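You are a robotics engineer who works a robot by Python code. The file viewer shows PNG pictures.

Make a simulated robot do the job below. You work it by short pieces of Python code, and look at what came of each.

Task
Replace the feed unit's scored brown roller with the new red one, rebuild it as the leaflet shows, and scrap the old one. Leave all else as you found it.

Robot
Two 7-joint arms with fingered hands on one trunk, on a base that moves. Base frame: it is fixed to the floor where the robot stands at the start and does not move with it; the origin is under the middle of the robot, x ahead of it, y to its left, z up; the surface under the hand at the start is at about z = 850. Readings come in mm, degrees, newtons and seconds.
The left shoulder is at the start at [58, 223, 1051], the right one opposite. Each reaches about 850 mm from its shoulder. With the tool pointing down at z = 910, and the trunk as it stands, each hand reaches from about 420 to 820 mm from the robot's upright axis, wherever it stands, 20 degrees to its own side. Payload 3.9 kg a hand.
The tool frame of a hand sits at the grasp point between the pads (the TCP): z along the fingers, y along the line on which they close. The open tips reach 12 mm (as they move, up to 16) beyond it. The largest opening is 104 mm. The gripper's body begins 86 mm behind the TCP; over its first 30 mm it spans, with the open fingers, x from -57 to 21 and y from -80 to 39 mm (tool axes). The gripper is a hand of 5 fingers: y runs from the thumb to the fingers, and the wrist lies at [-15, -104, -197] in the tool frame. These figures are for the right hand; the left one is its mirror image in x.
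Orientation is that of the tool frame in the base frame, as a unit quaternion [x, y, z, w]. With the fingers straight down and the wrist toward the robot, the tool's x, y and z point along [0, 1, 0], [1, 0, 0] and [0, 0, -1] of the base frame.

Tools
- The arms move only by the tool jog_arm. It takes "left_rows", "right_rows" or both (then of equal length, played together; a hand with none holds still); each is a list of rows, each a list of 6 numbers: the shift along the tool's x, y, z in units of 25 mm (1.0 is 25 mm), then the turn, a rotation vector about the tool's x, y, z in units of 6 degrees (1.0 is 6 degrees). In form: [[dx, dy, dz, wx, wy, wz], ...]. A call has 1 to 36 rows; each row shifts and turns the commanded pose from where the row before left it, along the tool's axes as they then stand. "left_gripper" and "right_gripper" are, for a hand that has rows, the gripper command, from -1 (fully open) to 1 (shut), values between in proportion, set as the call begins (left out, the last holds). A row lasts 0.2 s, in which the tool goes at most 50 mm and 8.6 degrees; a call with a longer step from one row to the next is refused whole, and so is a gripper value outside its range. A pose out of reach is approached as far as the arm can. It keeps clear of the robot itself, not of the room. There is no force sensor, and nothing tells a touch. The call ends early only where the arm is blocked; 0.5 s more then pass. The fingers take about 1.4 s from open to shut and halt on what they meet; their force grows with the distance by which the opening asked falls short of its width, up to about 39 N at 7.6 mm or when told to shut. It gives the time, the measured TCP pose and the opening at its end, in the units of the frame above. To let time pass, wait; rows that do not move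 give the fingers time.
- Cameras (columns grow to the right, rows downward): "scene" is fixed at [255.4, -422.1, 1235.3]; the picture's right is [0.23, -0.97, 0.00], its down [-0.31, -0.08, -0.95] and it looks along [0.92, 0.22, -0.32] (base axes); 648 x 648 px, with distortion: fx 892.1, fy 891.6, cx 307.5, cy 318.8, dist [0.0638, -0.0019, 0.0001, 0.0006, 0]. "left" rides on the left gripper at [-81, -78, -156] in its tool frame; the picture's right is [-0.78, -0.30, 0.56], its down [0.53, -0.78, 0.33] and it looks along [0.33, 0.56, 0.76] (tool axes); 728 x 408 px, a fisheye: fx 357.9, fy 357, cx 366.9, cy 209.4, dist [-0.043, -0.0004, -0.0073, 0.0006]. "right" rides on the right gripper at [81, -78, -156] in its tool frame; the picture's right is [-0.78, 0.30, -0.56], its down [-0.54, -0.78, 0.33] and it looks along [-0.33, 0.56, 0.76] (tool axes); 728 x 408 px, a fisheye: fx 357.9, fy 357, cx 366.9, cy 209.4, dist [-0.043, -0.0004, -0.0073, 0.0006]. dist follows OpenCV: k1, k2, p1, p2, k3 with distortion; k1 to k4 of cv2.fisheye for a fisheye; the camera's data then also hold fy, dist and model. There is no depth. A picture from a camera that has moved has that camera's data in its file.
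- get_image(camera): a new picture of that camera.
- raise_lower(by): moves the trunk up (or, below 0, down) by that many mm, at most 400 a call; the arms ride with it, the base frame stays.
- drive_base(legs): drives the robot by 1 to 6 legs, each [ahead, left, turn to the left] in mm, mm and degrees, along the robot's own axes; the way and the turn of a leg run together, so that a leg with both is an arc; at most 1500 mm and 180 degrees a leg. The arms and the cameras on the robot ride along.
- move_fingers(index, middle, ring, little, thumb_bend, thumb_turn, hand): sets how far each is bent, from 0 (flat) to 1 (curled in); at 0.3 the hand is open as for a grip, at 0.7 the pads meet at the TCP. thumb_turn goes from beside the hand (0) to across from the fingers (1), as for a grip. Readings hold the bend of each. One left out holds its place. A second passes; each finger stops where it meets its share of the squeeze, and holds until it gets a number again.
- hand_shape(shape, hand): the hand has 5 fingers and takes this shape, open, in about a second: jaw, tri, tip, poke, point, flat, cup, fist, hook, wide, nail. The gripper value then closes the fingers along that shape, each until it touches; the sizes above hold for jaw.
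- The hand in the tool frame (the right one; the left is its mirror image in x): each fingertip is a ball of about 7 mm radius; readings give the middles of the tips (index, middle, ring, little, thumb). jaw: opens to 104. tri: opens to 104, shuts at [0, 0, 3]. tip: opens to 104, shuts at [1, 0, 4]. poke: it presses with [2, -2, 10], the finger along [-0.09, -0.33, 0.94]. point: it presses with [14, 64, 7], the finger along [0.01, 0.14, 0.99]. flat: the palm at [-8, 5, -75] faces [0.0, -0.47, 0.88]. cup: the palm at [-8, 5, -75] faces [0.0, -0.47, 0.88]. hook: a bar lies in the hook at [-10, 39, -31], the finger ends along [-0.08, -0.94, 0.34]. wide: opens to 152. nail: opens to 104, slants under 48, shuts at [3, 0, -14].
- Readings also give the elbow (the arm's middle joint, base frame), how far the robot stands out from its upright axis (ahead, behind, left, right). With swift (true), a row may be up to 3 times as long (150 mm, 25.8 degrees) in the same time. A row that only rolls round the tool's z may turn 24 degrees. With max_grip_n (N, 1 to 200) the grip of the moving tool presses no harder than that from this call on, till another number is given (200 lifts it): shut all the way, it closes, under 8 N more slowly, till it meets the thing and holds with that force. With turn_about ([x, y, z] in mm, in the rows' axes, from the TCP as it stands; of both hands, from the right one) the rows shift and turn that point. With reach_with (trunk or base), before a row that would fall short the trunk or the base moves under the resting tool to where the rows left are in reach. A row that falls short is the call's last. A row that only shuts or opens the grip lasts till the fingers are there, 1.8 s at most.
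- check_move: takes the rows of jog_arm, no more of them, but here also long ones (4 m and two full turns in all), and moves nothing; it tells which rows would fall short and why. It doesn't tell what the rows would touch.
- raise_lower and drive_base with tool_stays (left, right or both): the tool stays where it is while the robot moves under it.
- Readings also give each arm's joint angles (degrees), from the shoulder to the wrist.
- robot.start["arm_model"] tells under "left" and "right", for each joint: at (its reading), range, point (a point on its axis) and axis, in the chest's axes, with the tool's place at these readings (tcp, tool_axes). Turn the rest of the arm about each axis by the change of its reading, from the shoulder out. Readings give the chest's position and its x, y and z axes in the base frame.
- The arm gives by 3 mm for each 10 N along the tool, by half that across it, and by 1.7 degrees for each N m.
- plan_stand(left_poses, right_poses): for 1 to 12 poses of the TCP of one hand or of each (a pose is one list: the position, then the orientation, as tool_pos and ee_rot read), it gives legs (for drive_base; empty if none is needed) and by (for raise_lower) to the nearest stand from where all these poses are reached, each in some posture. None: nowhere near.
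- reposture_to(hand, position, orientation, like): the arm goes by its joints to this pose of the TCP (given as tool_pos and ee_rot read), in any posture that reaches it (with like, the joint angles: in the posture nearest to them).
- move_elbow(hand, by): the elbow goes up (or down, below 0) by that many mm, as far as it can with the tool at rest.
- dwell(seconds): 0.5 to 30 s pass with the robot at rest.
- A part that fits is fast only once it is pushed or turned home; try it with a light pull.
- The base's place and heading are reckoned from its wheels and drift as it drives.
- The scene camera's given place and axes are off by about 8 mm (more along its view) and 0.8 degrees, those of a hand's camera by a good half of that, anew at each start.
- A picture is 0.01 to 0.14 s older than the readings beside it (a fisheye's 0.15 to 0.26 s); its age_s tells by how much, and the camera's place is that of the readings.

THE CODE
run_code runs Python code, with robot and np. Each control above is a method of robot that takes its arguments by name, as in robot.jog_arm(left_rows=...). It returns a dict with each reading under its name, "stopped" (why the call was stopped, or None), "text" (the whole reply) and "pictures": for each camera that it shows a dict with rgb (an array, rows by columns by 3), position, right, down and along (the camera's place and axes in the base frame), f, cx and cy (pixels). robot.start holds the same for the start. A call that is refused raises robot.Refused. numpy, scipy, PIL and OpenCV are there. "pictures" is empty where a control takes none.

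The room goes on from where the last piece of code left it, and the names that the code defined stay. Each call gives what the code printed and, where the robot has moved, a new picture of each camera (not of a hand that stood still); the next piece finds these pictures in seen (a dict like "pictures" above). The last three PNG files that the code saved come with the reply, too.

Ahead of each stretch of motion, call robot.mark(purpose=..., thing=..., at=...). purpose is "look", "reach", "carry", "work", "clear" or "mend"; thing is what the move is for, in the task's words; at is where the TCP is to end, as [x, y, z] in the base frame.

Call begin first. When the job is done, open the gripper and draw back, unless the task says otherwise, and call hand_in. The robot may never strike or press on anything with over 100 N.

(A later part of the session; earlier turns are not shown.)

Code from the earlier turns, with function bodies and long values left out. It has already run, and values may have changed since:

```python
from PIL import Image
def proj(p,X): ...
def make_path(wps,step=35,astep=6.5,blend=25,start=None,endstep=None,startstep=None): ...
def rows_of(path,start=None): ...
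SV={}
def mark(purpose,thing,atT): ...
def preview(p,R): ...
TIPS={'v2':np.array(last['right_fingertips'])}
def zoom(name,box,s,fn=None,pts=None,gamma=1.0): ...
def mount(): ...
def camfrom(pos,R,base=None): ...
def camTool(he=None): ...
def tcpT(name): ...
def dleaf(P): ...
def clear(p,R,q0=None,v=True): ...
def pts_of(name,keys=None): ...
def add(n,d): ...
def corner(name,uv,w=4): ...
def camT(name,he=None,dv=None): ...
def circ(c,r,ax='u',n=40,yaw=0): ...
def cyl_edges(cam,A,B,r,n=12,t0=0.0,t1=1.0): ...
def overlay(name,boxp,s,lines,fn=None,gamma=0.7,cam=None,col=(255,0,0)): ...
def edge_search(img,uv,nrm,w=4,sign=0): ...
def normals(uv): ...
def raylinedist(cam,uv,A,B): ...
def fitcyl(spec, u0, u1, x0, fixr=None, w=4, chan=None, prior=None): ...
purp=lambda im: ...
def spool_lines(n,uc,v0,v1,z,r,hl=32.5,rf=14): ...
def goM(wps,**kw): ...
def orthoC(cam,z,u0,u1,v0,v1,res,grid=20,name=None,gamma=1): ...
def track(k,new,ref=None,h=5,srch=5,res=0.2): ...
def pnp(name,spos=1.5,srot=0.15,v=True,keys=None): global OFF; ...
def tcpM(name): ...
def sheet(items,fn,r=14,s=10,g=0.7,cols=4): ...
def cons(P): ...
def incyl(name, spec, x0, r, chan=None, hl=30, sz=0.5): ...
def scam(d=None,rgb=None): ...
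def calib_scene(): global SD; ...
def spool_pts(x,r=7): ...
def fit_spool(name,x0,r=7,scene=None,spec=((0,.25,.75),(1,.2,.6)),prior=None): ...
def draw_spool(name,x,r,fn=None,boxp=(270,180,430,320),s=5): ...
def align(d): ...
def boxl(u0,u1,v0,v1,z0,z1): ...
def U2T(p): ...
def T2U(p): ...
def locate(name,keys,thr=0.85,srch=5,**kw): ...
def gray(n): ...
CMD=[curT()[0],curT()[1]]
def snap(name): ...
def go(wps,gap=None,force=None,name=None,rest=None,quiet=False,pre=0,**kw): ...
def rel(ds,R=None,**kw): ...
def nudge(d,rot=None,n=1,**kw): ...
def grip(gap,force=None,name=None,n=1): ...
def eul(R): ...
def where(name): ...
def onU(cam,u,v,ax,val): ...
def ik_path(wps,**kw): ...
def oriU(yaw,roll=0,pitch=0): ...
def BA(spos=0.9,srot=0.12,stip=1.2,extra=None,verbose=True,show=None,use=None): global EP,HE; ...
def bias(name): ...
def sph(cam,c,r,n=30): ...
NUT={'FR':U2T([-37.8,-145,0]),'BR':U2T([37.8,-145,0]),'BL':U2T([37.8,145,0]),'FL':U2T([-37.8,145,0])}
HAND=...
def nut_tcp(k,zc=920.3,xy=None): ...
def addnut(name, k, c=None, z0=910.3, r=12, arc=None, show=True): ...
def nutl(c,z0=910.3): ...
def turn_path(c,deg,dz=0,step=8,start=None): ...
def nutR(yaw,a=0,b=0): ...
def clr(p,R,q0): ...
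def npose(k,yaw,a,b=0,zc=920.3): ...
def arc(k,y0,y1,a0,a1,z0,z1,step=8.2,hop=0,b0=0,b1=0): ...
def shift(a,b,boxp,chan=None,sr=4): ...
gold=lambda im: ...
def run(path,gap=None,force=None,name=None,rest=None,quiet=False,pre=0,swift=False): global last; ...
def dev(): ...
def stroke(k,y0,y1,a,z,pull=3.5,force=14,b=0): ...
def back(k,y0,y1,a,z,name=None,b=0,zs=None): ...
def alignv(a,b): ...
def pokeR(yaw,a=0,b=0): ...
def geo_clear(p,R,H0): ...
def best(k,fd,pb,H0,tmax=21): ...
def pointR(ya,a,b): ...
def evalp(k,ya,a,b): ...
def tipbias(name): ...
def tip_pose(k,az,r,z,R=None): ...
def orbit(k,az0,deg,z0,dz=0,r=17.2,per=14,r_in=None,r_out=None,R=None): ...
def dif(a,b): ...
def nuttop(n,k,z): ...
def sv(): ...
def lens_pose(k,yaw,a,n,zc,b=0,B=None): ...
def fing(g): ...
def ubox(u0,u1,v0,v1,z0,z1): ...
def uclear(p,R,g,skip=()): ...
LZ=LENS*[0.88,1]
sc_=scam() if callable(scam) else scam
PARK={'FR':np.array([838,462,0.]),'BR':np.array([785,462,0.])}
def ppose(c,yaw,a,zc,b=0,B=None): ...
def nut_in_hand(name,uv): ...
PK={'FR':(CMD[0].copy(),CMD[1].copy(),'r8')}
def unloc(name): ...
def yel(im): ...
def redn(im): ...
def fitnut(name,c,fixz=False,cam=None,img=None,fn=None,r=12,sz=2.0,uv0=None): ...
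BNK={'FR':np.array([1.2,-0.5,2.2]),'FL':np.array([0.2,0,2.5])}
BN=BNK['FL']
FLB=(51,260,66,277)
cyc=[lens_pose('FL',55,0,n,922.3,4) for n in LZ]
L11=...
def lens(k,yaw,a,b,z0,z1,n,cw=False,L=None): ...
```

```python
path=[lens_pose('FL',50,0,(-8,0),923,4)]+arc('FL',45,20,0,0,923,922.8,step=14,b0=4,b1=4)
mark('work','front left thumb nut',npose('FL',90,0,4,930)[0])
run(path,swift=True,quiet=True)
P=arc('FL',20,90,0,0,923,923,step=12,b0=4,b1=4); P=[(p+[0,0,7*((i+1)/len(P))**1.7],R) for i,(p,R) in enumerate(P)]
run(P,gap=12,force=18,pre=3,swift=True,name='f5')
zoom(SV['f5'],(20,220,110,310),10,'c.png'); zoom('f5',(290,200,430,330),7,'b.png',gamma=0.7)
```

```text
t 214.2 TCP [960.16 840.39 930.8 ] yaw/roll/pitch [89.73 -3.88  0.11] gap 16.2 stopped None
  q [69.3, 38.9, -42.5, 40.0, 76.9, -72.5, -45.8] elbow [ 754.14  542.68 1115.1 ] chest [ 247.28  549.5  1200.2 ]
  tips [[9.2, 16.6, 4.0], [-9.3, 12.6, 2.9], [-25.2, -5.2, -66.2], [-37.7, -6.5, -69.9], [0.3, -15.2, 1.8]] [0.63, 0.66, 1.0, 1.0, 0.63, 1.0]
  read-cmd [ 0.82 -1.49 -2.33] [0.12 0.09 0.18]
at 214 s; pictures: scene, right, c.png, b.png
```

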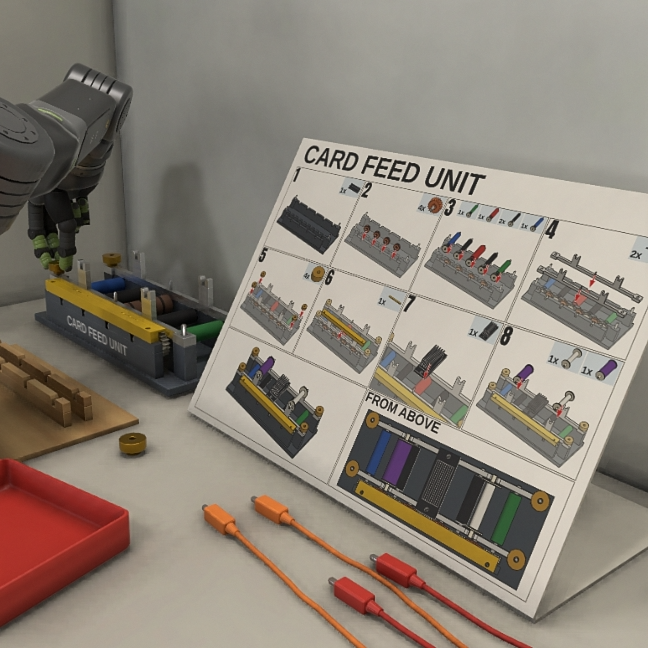

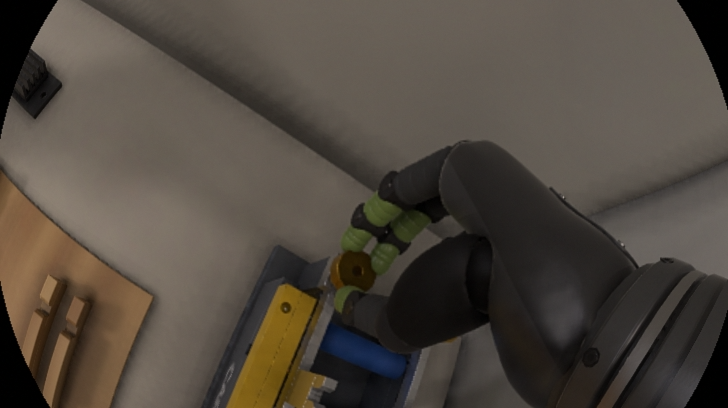

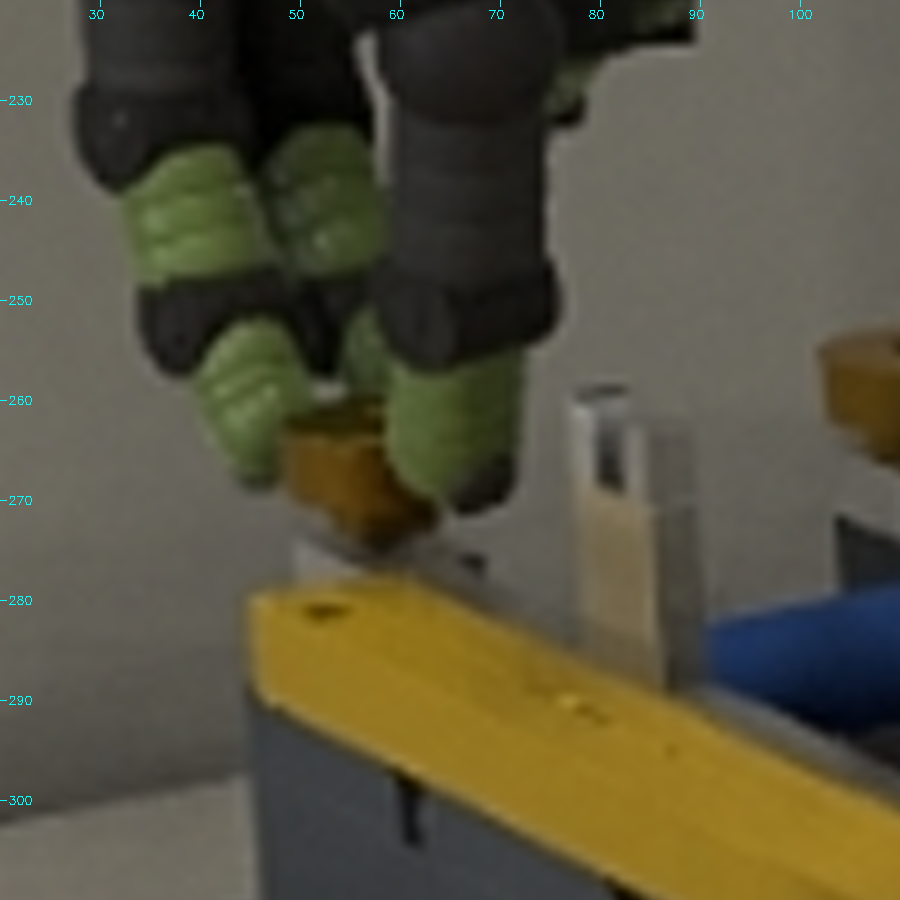

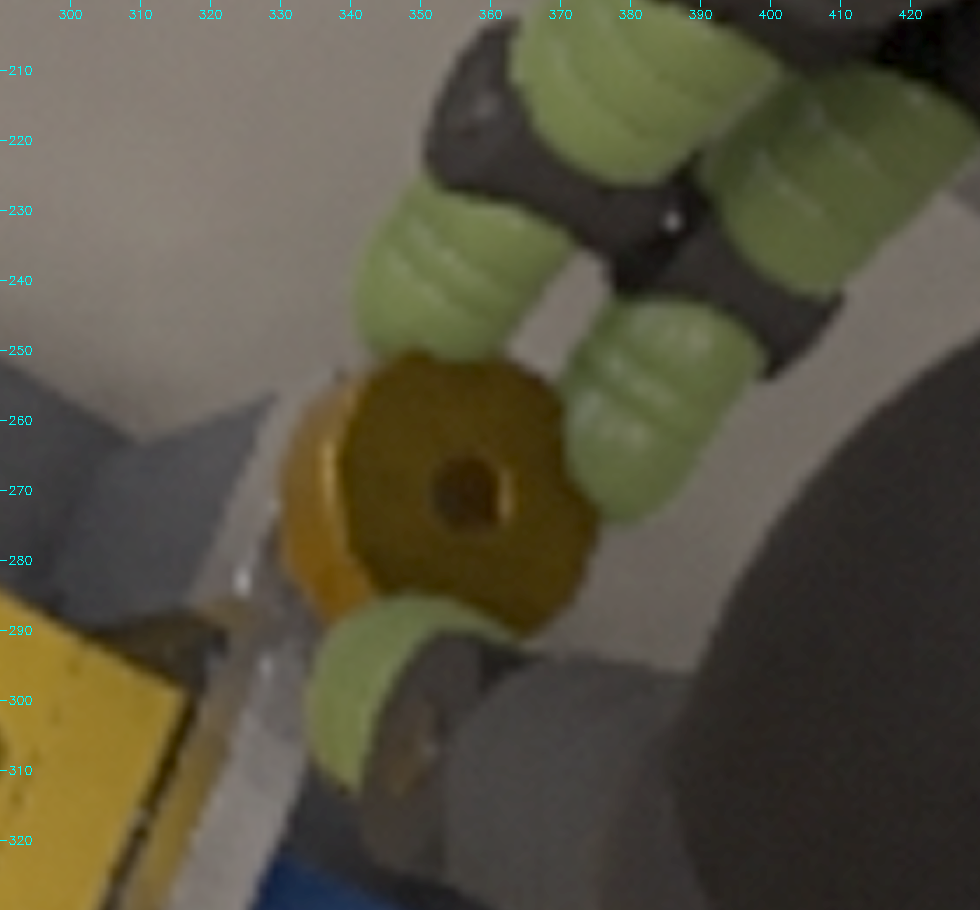

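```python
def lift_stroke(k,y0,y1,a,b,z,lift=7,name=None,gap=12,force=18):
    P=arc(k,y0,y1,a,a,z,z,step=12,b0=b,b1=b); P=[(p+[0,0,lift*((i+1)/len(P))**1.7],R) for i,(p,R) in enumerate(P)]
    run(P,gap=gap,force=force,pre=3,swift=True,name=name)
run(arc('FL',90,12,0,0,926,923,step=16,b0=4,b1=4),gap=33,pre=2,swift=True,quiet=True)
s=sv(); print(shift(SV['f0'],s,FLB,gold,sr=6))
lift_stroke('FL',12,92,0,4,923.2,name='f6')
zoom(SV['f6'],(20,220,110,310),10,'c.png'); zoom('f6',(290,200,430,330),7,'b.png',gamma=0.7)
```

```text
(0.59, -2.26, 0.98)
t 220.7 TCP [962.14 842.26 937.7 ] yaw/roll/pitch [91.66 -3.33 -0.14] gap 14.1 stopped None
  q [70.6, 38.1, -42.2, 37.8, 77.5, -73.5, -49.1] elbow [ 752.19  549.85 1116.8 ] chest [ 245.95  549.31 1199.9 ]
  tips [[7.8, 10.6, 1.5], [-10.4, 12.2, 3.2], [-24.9, -3.6, -65.3], [-36.8, -5.3, -69.9], [-2.1, -9.2, 0.9]] [0.69, 0.67, 1.0, 1.0, 0.66, 1.0]
  read-cmd [2.8  0.38 4.37] [ 0.66 -0.02  0.11]
at 221 s; pictures: scene, right, c.png, b.png
```

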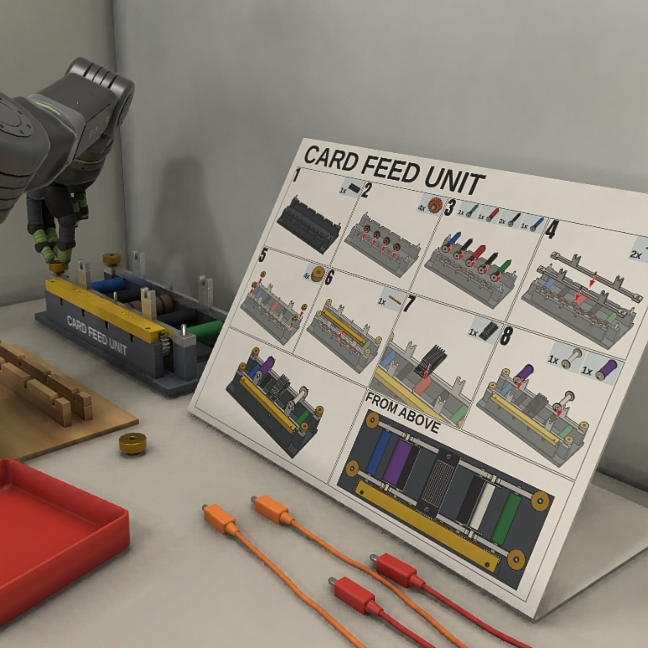

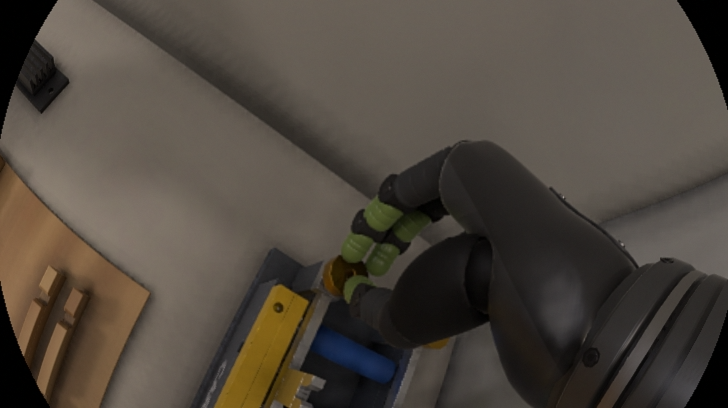

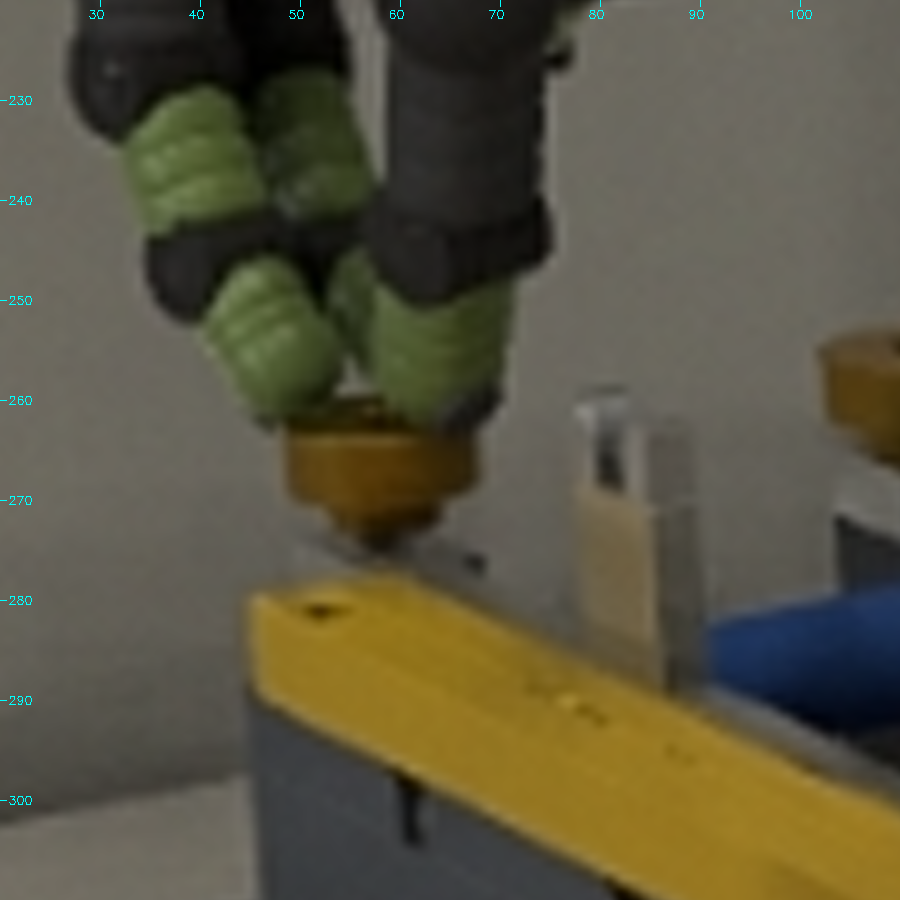

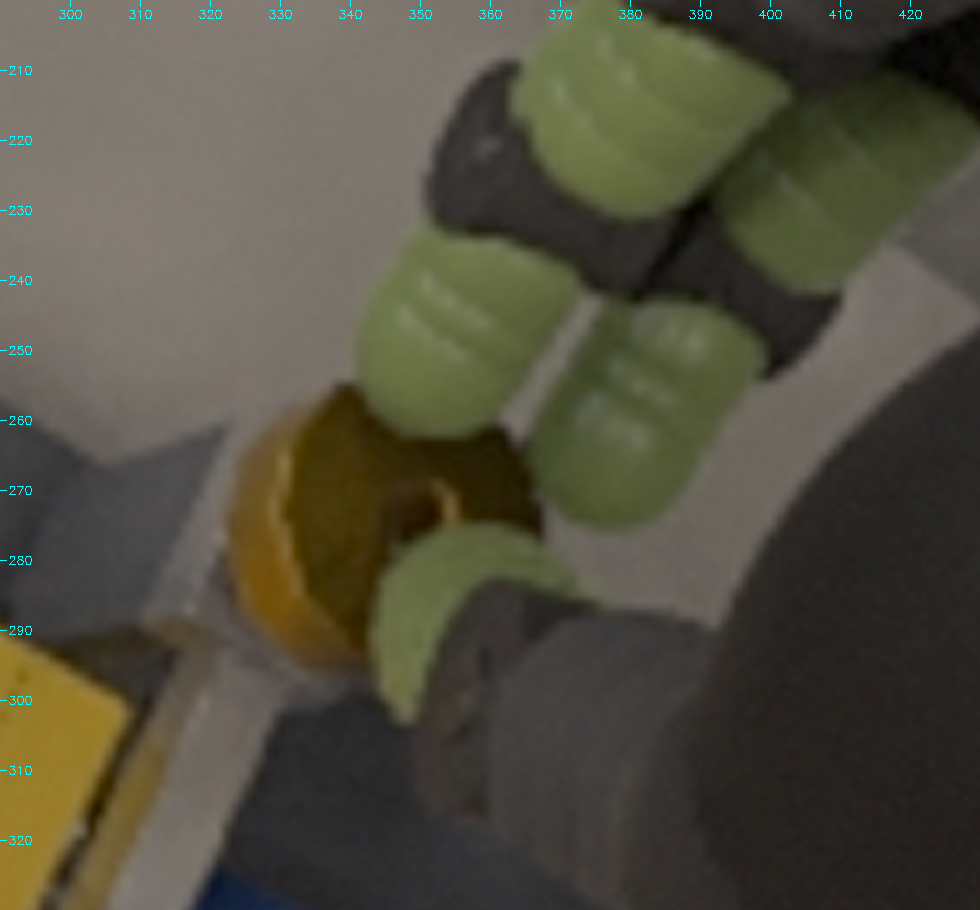

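```python
for k in ('FL','FR','BL'):
    print(k,proj(sc_,[*NUT[k][:2],925])-proj(sc_,[*NUT[k][:2],926]))
for n in ('f1','f2','f3','f4','f5','f6'):
    print(n,shift(SV['f0'],SV[n],(47,266,56,277),gold,sr=6),shift(SV['f0'],SV[n],(60,267,70,277),gold,sr=6),shift(SV['f0'],SV[n],(48,267,69,277),gold,sr=6))
Image.fromarray(np.hstack([zoom(SV[n],(44,254,72,282),13) for n in ('f0','f4','f5','f6')])).save('c.png')
```

```text
FL [[0.06 0.75]]
FR [[0.03 0.89]]
BL [[0.05 0.72]]
f1 (0.05, 0.12, 0.97) (0.37, -0.08, 0.99) (0.16, 0.18, 0.99)
f2 (0.11, -0.37, 0.95) (0.11, -0.68, 1.0) (0.09, -0.34, 0.98)
f3 (0.74, -0.51, 0.95) (0.48, -1.48, 0.99) (0.57, -0.79, 0.97)
f4 (-0.02, -1.74, 0.98) (0.23, -2.27, 0.99) (0.17, -1.82, 0.98)
f5 (-0.5, -2.05, 0.99) (4.25, -6.0, 0.96) (-1.47, -1.6, 0.93)
f6 (-0.25, -2.2, 1.0) (-0.32, -2.21, 0.99) (-0.42, -2.17, 0.99)
at 221 s; pictures: c.png
```

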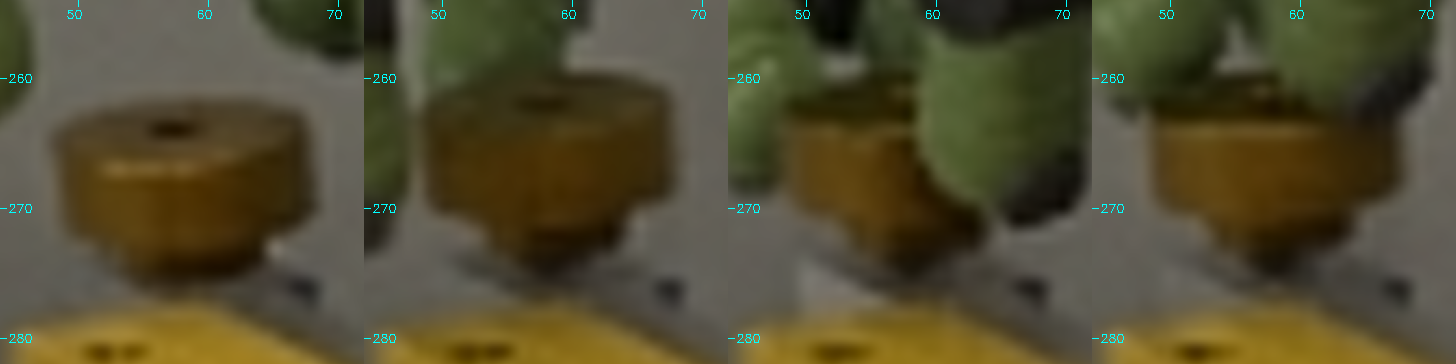

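```python
mark('mend','front left thumb nut',npose('FL',90,0,4,927)[0])
run(arc('FL',92,12,0,0,930,921.8,step=16,b0=4,b1=4),gap=33,pre=3,swift=True,quiet=True,name='f7')
print(shift(SV['f0'],SV['f7'],(48,267,69,277),gold,sr=6))
c=fitnut('f7',[*NUT['FL'][:2],927.9],uv0=(362,273),fixz=True); p,R=tcpM('f7'); print('nut top rel pad centre',c-(p+R@[0,0.6,5.6]))
zoom(SV['f7'],(20,220,110,310),10,'c.png'); zoom('f7',(290,200,430,330),7,'b.png',gamma=0.7)
```

```text
(0.91, -2.23, 0.95)
f7 nut top at [959.98 840.91 927.9 ] n 53 mad 0.12
nut top rel pad centre [ 0.46 -0.06  5.33]
at 224 s; pictures: scene, right, c.png, b.png
```

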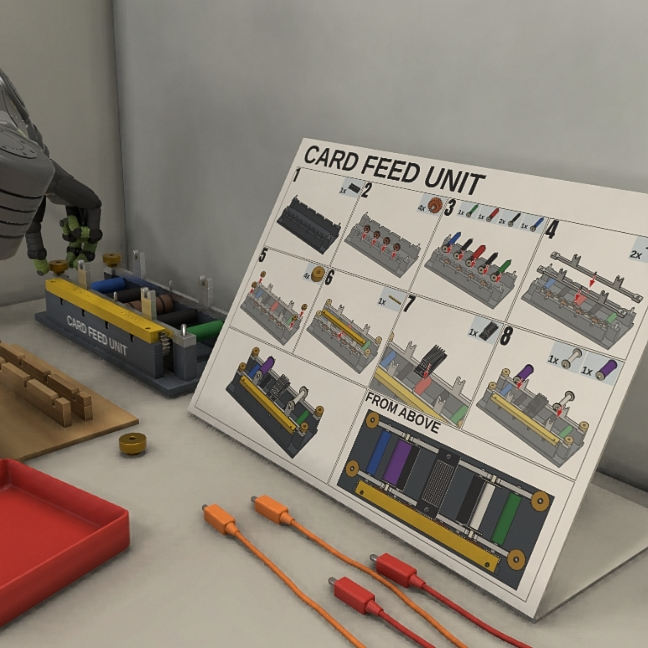

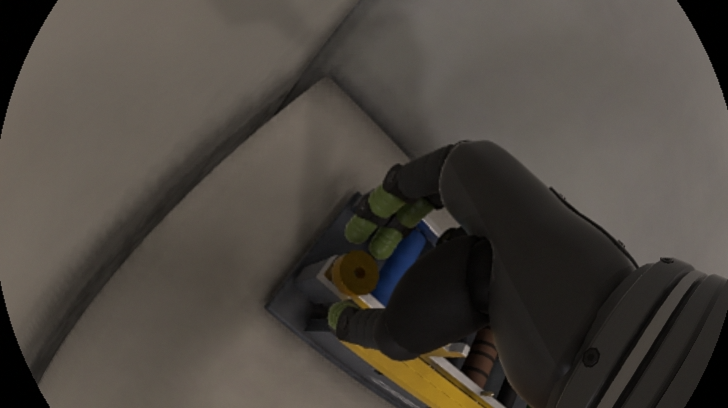

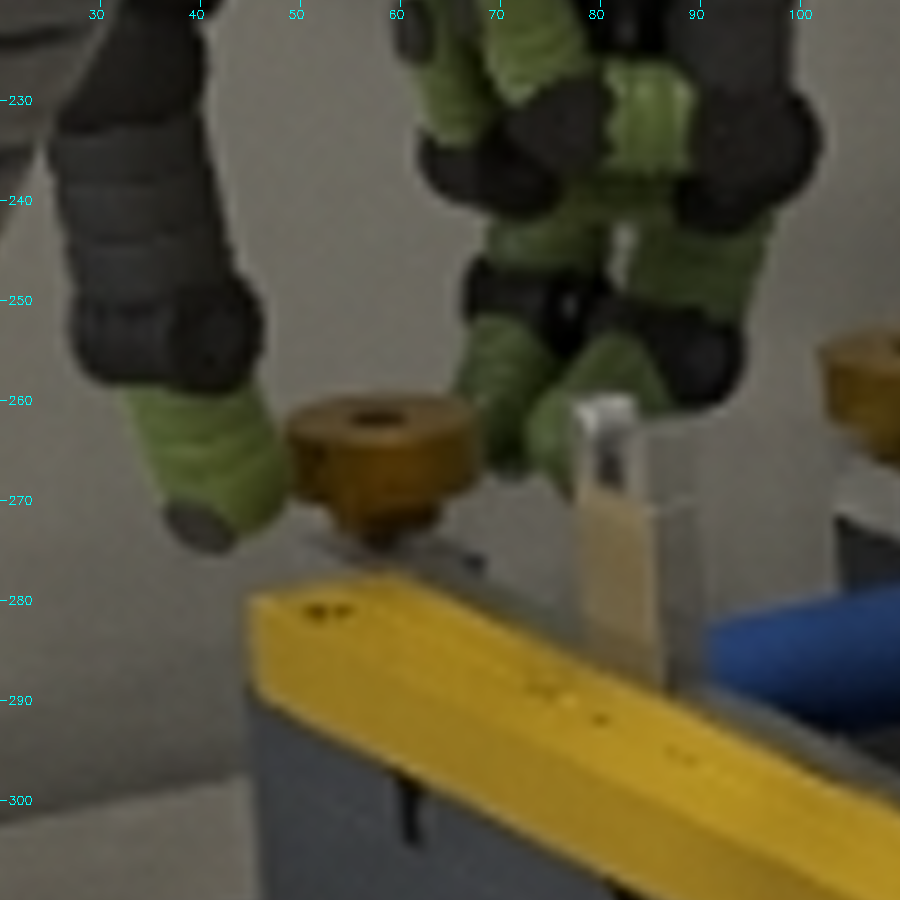

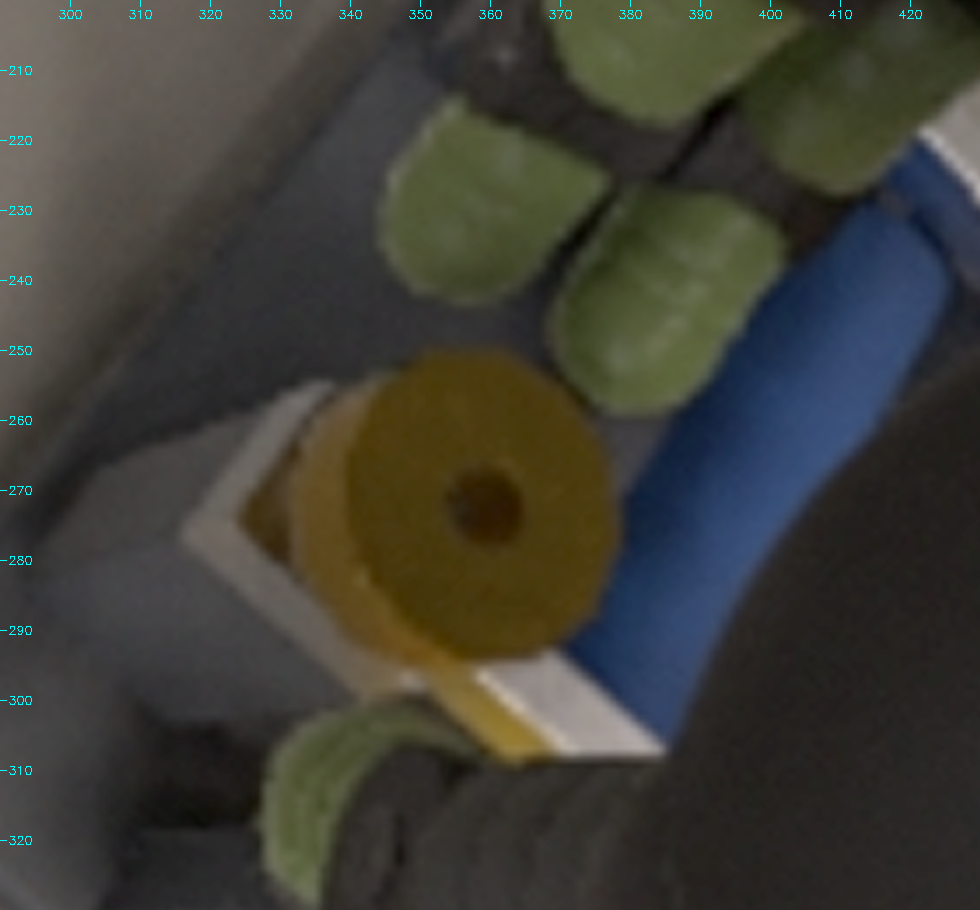

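```python
mark('work','front left thumb nut',npose('FL',92,0,0,928)[0])
P=arc('FL',12,92,0,0,922,922,step=12); P=[(p+[0,0,6*((i+1)/len(P))**1.7],R) for i,(p,R) in enumerate(P)]
run([npose('FL',12,0,0,921.8)]*3+P,gap=10,force=18,swift=True,name='f8')
zoom(SV['f8'],(20,220,110,310),10,'c.png'); zoom('f8',(290,200,430,330),7,'b.png',gamma=0.7)
```

```text
t 226.5 TCP [959.63 841.85 934.9 ] yaw/roll/pitch [91.91  0.4   0.25] gap 13.8 stopped None
  q [68.4, 40.9, -44.0, 41.1, 83.6, -70.1, -49.6] elbow [ 755.07  530.16 1114.2 ] chest [ 244.91  548.71 1200.4 ]
  tips [[8.9, 15.1, 3.4], [-9.0, 11.2, 3.7], [-24.9, -5.3, -64.9], [-36.6, -5.5, -71.1], [-1.0, -16.6, 3.1]] [0.63, 0.66, 1.0, 1.0, 0.63, 1.0]
  read-cmd [0.27 0.36 3.8 ] [0.4  0.25 0.36]
at 227 s; pictures: scene, right, c.png, b.png
```

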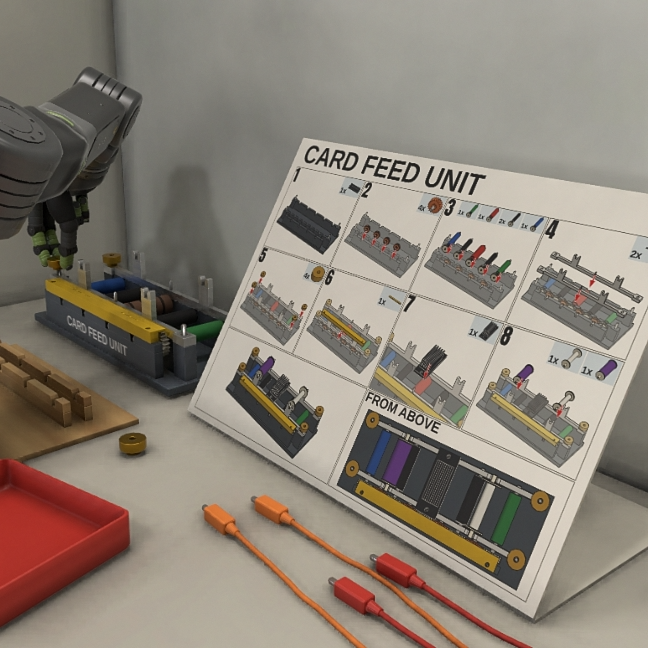

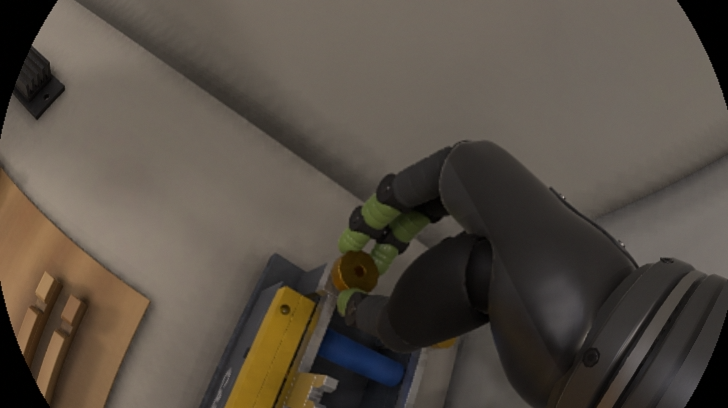

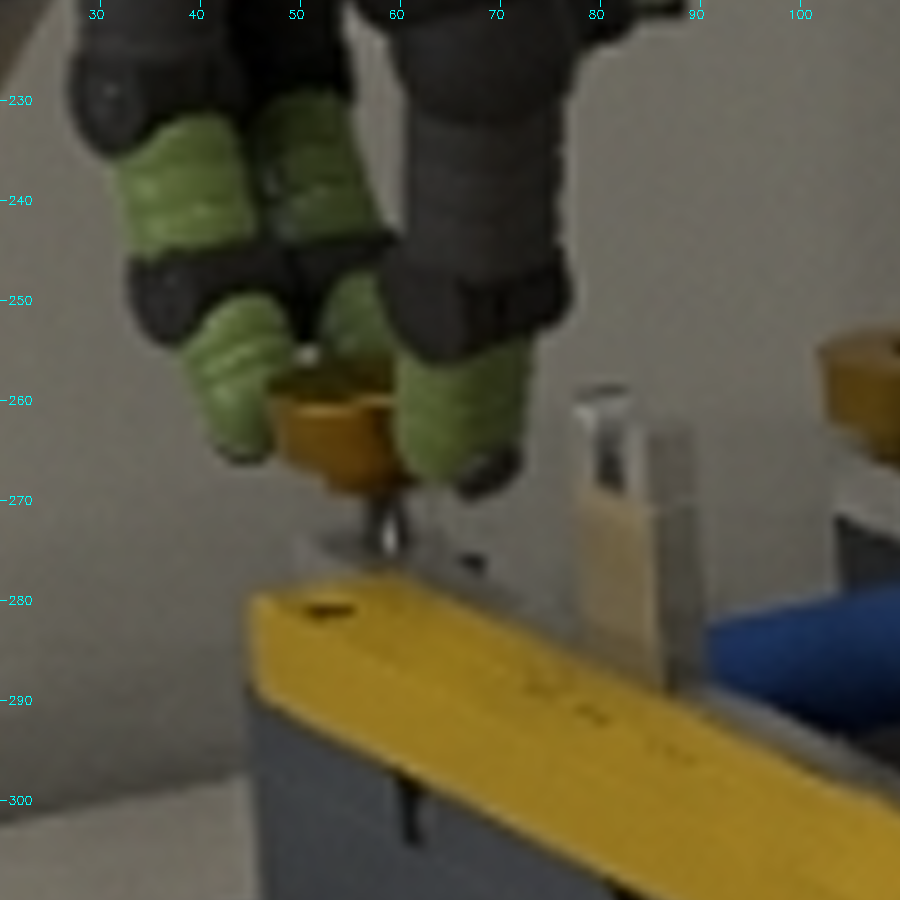

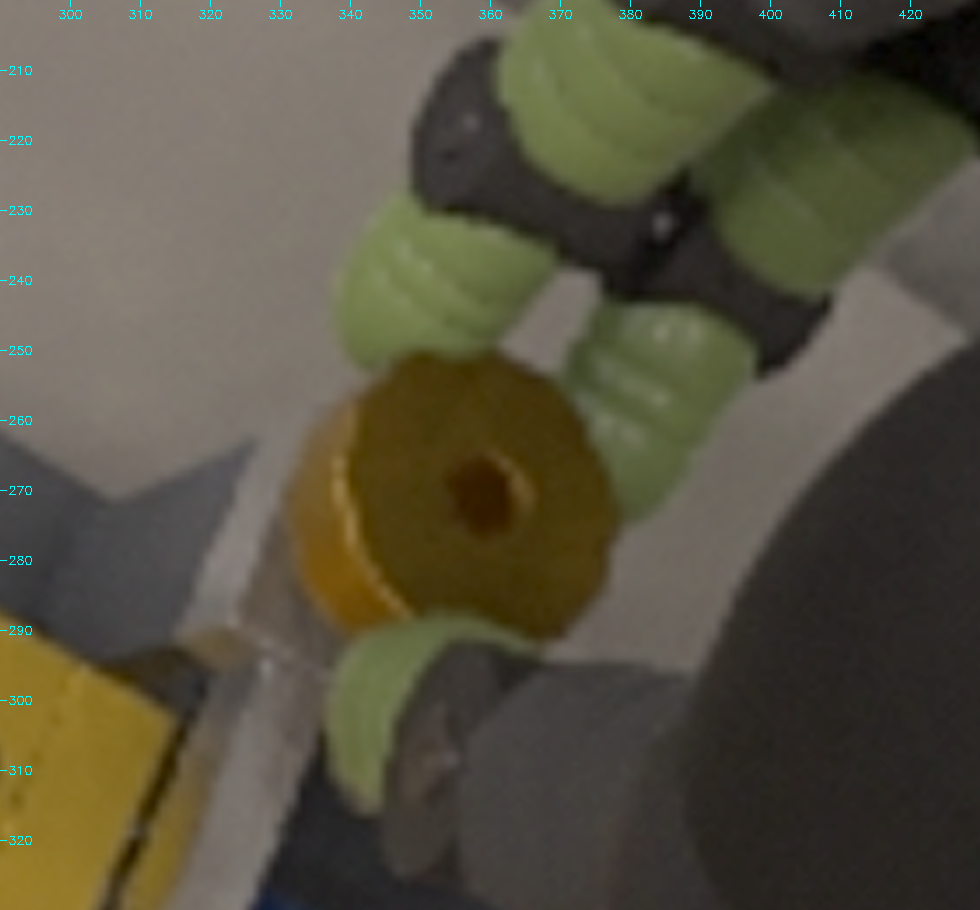

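```python
PARK['FL']=np.array([858,845,0.]); PARK['BL']=np.array([798,845,0.])
pH,RH=ppose(PARK['FL'],45,0,860.0,B=np.array([0,0,3.2]))
path=make_path([(CMD[0]+[0,0,24],None),(np.array([895,845,950.]),nutR(65)),(pH+[0,0,28],RH),(pH,RH)],start=CMD,step=32,astep=8,blend=22,startstep=6,endstep=3)
w=ik_path(path); print([uclear(p+BN,R,20,('nutFL',))[0] for p,R in path]); assert w[1]>12
mark('carry','front left thumb nut',pH)
run(path,name='f9'); 
zoom('f9',(290,200,430,330),7,'b.png',gamma=0.7); X=nut_in_hand('f9',(359,271))
```

```text
11 rows; leaflet 174 wall 53 ikerr 0.0 end q [ 48.  47. -50.  87.  38. -65.  43.] elbow [ 740.  463. 1049.]
[np.float64(17.4), np.float64(26.8), np.float64(28.4), np.float64(30.6), np.float64(41.3), np.float64(40.6), np.float64(46.1), np.float64(49.6), np.float64(49.5), np.float64(49.5)]
t 229.0 TCP [855.83 841.38 865.2 ] yaw/roll/pitch [44.88  0.22 -0.13] gap 13.7 stopped None
  q [51.7, 50.1, -55.5, 88.8, 39.9, -63.9, 46.3] elbow [ 748.07  459.8  1066.2 ] chest [ 243.46  548.68 1197.7 ]
  tips [[8.9, 15.1, 3.4], [-9.0, 11.9, 3.0], [-24.9, -5.3, -64.9], [-36.6, -5.5, -71.1], [-0.1, -16.8, 3.5]] [0.63, 0.67, 1.0, 1.0, 0.63, 1.0]
  read-cmd [-1.74 -3.2   2.8 ] [ 0.22 -0.14  0.33]
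top centre [855.8 842.6 865.2] rel to pad centre [-0.   1.2  5.6] tool [ 0.9  0.9 -0. ]
at 229 s; pictures: scene, right, b.png
```

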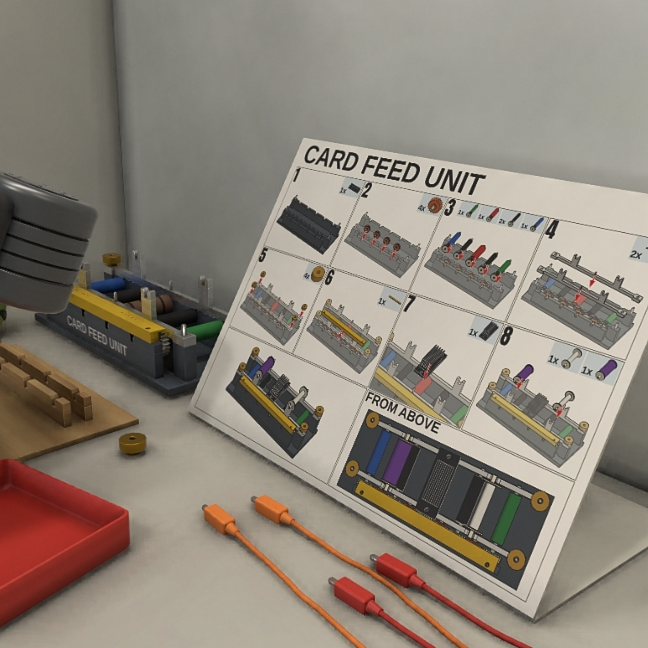

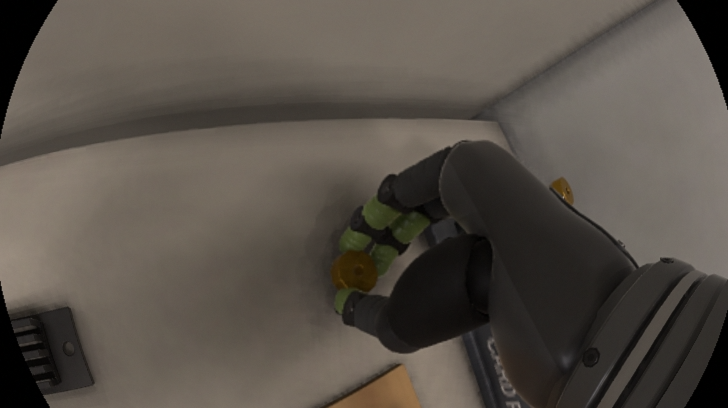

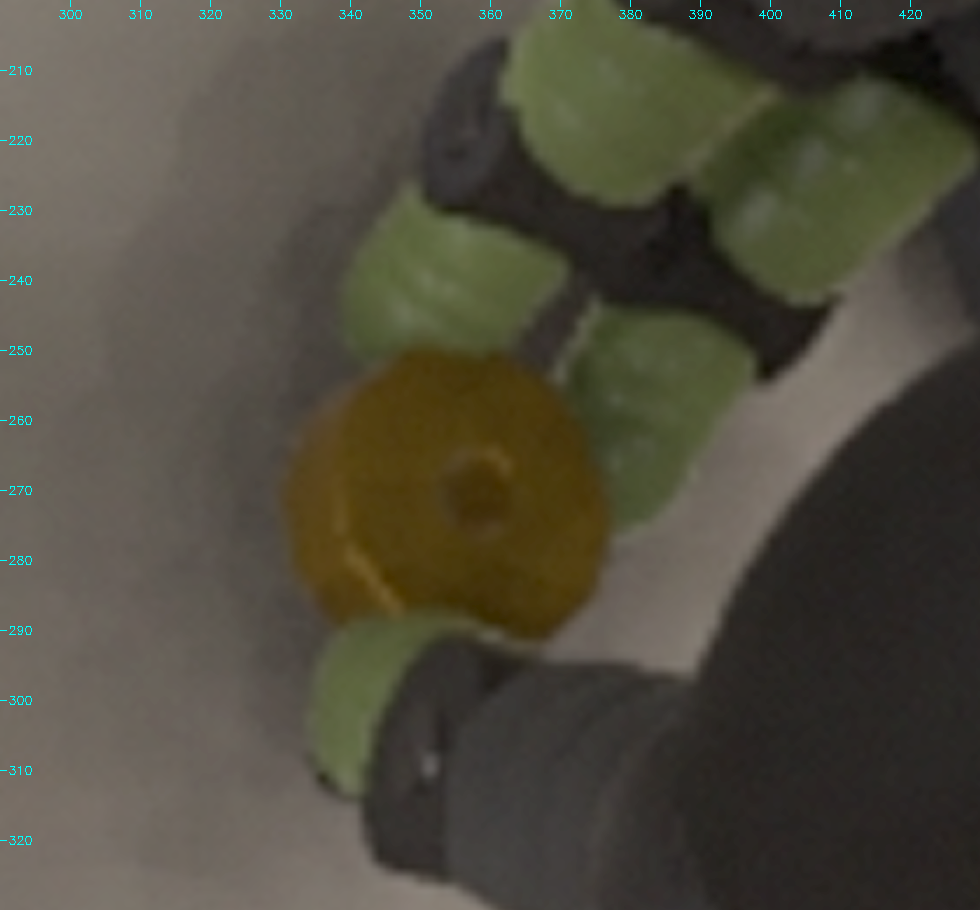

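```python
mark('clear','front left thumb nut',CMD[0]+[0,0,40])
grip(35,name='f10',n=3); PK['FL']=(CMD[0].copy(),CMD[1].copy(),'f10')
zoom('f10',(290,200,430,330),7,'b.png',gamma=0.7)
BNK['BL']=np.array([0.2,0,2.5]); BN=BNK['BL']
pB,RB_=npose('BL',10,0,-3,920.6)
path=make_path([(CMD[0]+[0,0,50],None),(np.array([905,843,955.]),nutR(30)),(pB+[-15,0,34],RB_),(pB+[0,0,13],RB_)],start=CMD,step=40,astep=8,blend=25,startstep=8)
w=ik_path(path); print([uclear(p+BN,R,35)[:2] for p,R in path[-8:]])
test=path[::2]+[(pB,RB_)]+arc('BL',10,62,0,0,920.6,920.6,step=20,b0=-3,b1=-3)+lens('BL',40,0,-3,921,921,1)
print(len(test),robot.check_move(right_rows=rows_of(test,start=CMD))['text'][:400])
ik_path(test[-16:]); print(min(uclear(p+BN,R,29,('nutBL',))[:2] for p,R in test[-11:]))
```

```text
t 231.0 TCP [855.77 841.46 865.6 ] yaw/roll/pitch [44.88  0.22 -0.13] gap 34.9 stopped None
  q [51.8, 50.1, -55.4, 88.9, 39.9, -64.0, 46.2] elbow [ 748.07  459.8  1066.2 ] chest [ 243.46  548.68 1197.7 ]
  tips [[9.6, 25.4, 4.6], [-8.3, 25.7, 3.8], [-25.0, -6.7, -55.2], [-37.7, -7.9, -62.5], [-1.3, -26.1, 3.4]] [0.56, 0.56, 0.95, 0.97, 0.56, 1.0]
  read-cmd [-1.8  -3.12  3.2 ] [ 0.22 -0.14  0.33]
10 rows; leaflet 186 wall 21 ikerr 0.0 end q [ 72.  35. -54.  44.  31. -68.  52.] elbow [ 744.  564. 1115.]
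[(np.float64(44.5), 'nutFL'), (np.float64(36.4), 'nutFL'), (np.float64(24.8), 'nutFL'), (np.float64(20.0), 'nutFL'), (np.float64(19.5), 'nutFL'), (np.float64(20.5), 'nutFL'), (np.float64(14.5), 'nutBL'), (np.float64(6.2), 'nutBL')]
21 every row is in reach
right fingertips at the last pose, as now bent (base frame): [[1354.0, 125.0, 923.0], [1355.0, 108.0, 924.0], [1321.0, 89.0, 983.0], [1321.0, 76.0, 989.0], [1304.0, 111.0, 923.0]]
22 rows; leaflet 171 wall 5 ikerr 0.0 end q [ 68.  38. -49.  44.  49. -55.  16.] elbow [ 748.  542. 1105.]
(np.float64(0.9), 'blkBL')
at 231 s; pictures: scene, right, b.png
```

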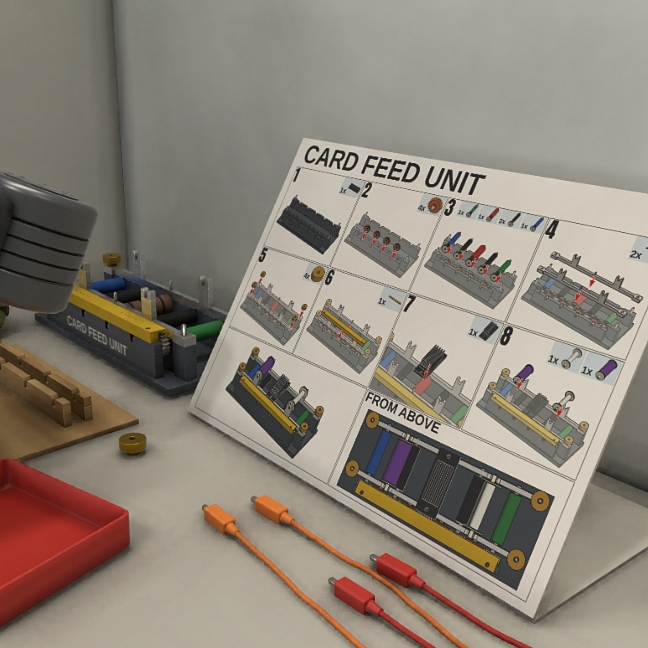

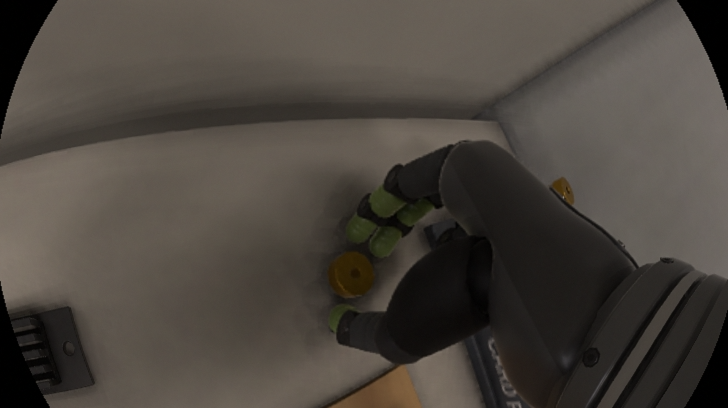

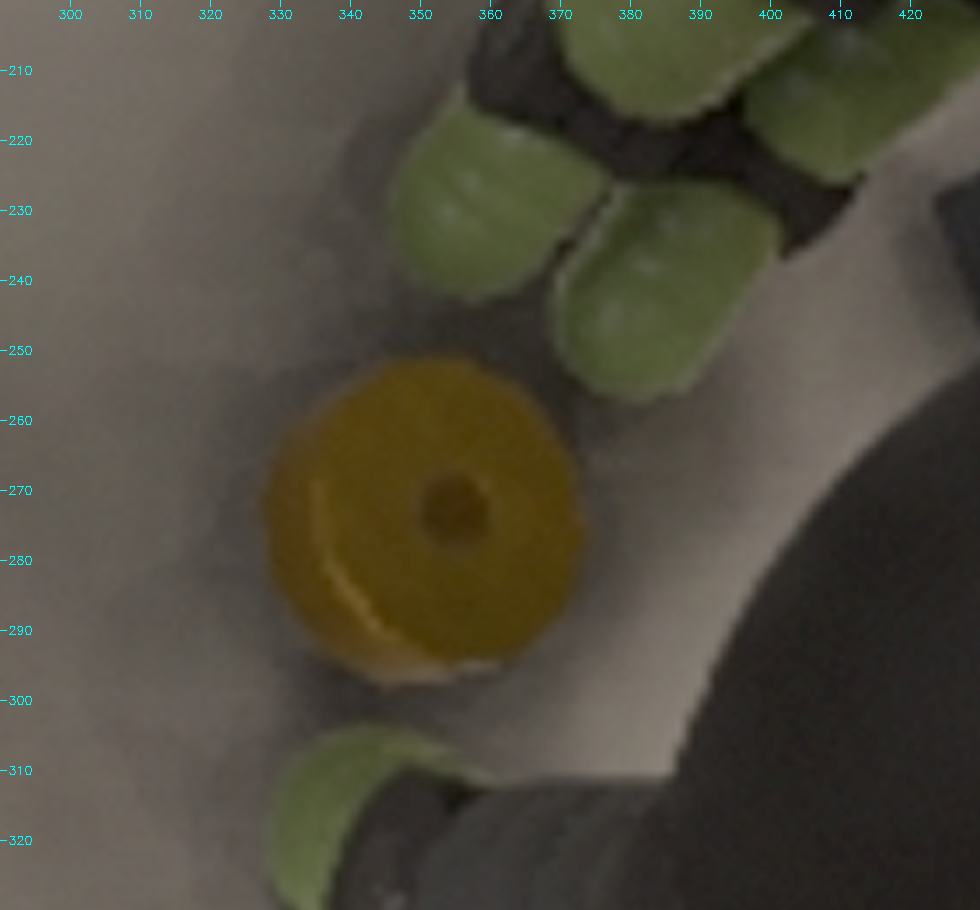

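```python
def wallc(p,R):
    H=HAND[:,:3]@R.T+p; a=1128-H[:,0]-HAND[:,3]; b=958-H[:,1]-HAND[:,3]; return (int(a.min()),int(a.argmin()),int(b.min()),int(b.argmin()))
for p,R in test[-16:]: print(p.round(0),wallc(p,R))
```

```text
[1034.  841.  924.] (37, 1, 26, 13)
[1034.  841.  924.] (37, 1, 41, 13)
[1034.  841.  924.] (39, 2, 73, 0)
[1034.  841.  924.] (33, 2, 66, 0)
[1035.  841.  924.] (31, 2, 64, 0)
[1037.  859.  924.] (34, 2, 53, 0)
[1040.  851.  924.] (31, 2, 61, 0)
[1045.  845.  924.] (26, 2, 67, 0)
[1052.  840.  924.] (19, 2, 71, 0)
[1047.  829.  924.] (24, 2, 83, 0)
[1039.  822.  924.] (32, 2, 90, 0)
[1034.  829.  924.] (38, 2, 83, 0)
[1027.  835.  924.] (44, 2, 77, 0)
[1022.  842.  924.] (50, 2, 69, 0)
[1016.  849.  924.] (56, 2, 63, 0)
[1025.  856.  924.] (46, 2, 56, 0)
at 231 s; pictures: none, as the robot has not moved
```

```python
mark('reach','back left thumb nut',pB)
run(path,gap=34,name='b0')
p,R=where('b0')
c=fitnut('b0',[*NUT['BL'][:2],924.9],fixz=True,fn='b.png'); print('true-cmd',np.r_[NUT['BL'][:2],924.9]-c+p-CMD[0])
def scene_tips(nm,boxp,extra=(),fn='c.png',d=(0,0,0),s=14):
    p,R=tcpM(nm); W=(TIPS[nm][[0,1,4]]+[0,0,2.5])@R.T+p+np.array(d); L_=[]
    for w in W: 
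        dd=w-sc_['position']; dd/=np.linalg.norm(dd); e1=np.cross(dd,[0,0,1]); e1/=np.linalg.norm(e1); e2=np.cross(dd,e1); t=np.linspace(0,2*np.pi,40); L_.append(w+7*(np.cos(t)[:,None]*e1+np.sin(t)[:,None]*e2))
    overlay(SV[nm],boxp,s,L_+list(extra),fn,cam=sc_)
scene_tips('b0',(78,225,148,275),nutl(NUT['BL']))
```

```text
t 233.6 TCP [1033.61  839.09  941.3 ] yaw/roll/pitch [ 9.72  0.6  -2.73] gap 35.2 stopped None
  q [70.8, 36.3, -52.8, 46.7, 30.4, -69.4, 52.6] elbow [ 743.51  558.79 1113.4 ] chest [ 245.28  549.57 1199.5 ]
  tips [[8.8, 23.2, 4.0], [-8.3, 23.9, 3.5], [-25.3, -6.9, -54.5], [-35.6, -7.7, -62.9], [-0.2, -24.7, 2.7]] [0.57, 0.57, 0.95, 0.96, 0.56, 1.0]
  read-cmd [-0.44 -2.26  4.64] [0.09 0.22 0.19]
b0 true [1033.61  839.09  941.3 ] [ 9.72  0.6  -2.73] true-cmd [-0.44 -2.26  4.64] [0.09 0.22 0.19]
b0 nut top at [1034.88  839.46  924.9 ] n 66 mad 0.1
true-cmd [-0.19 -0.22  4.64]
at 234 s; pictures: scene, right, b.png, c.png
```

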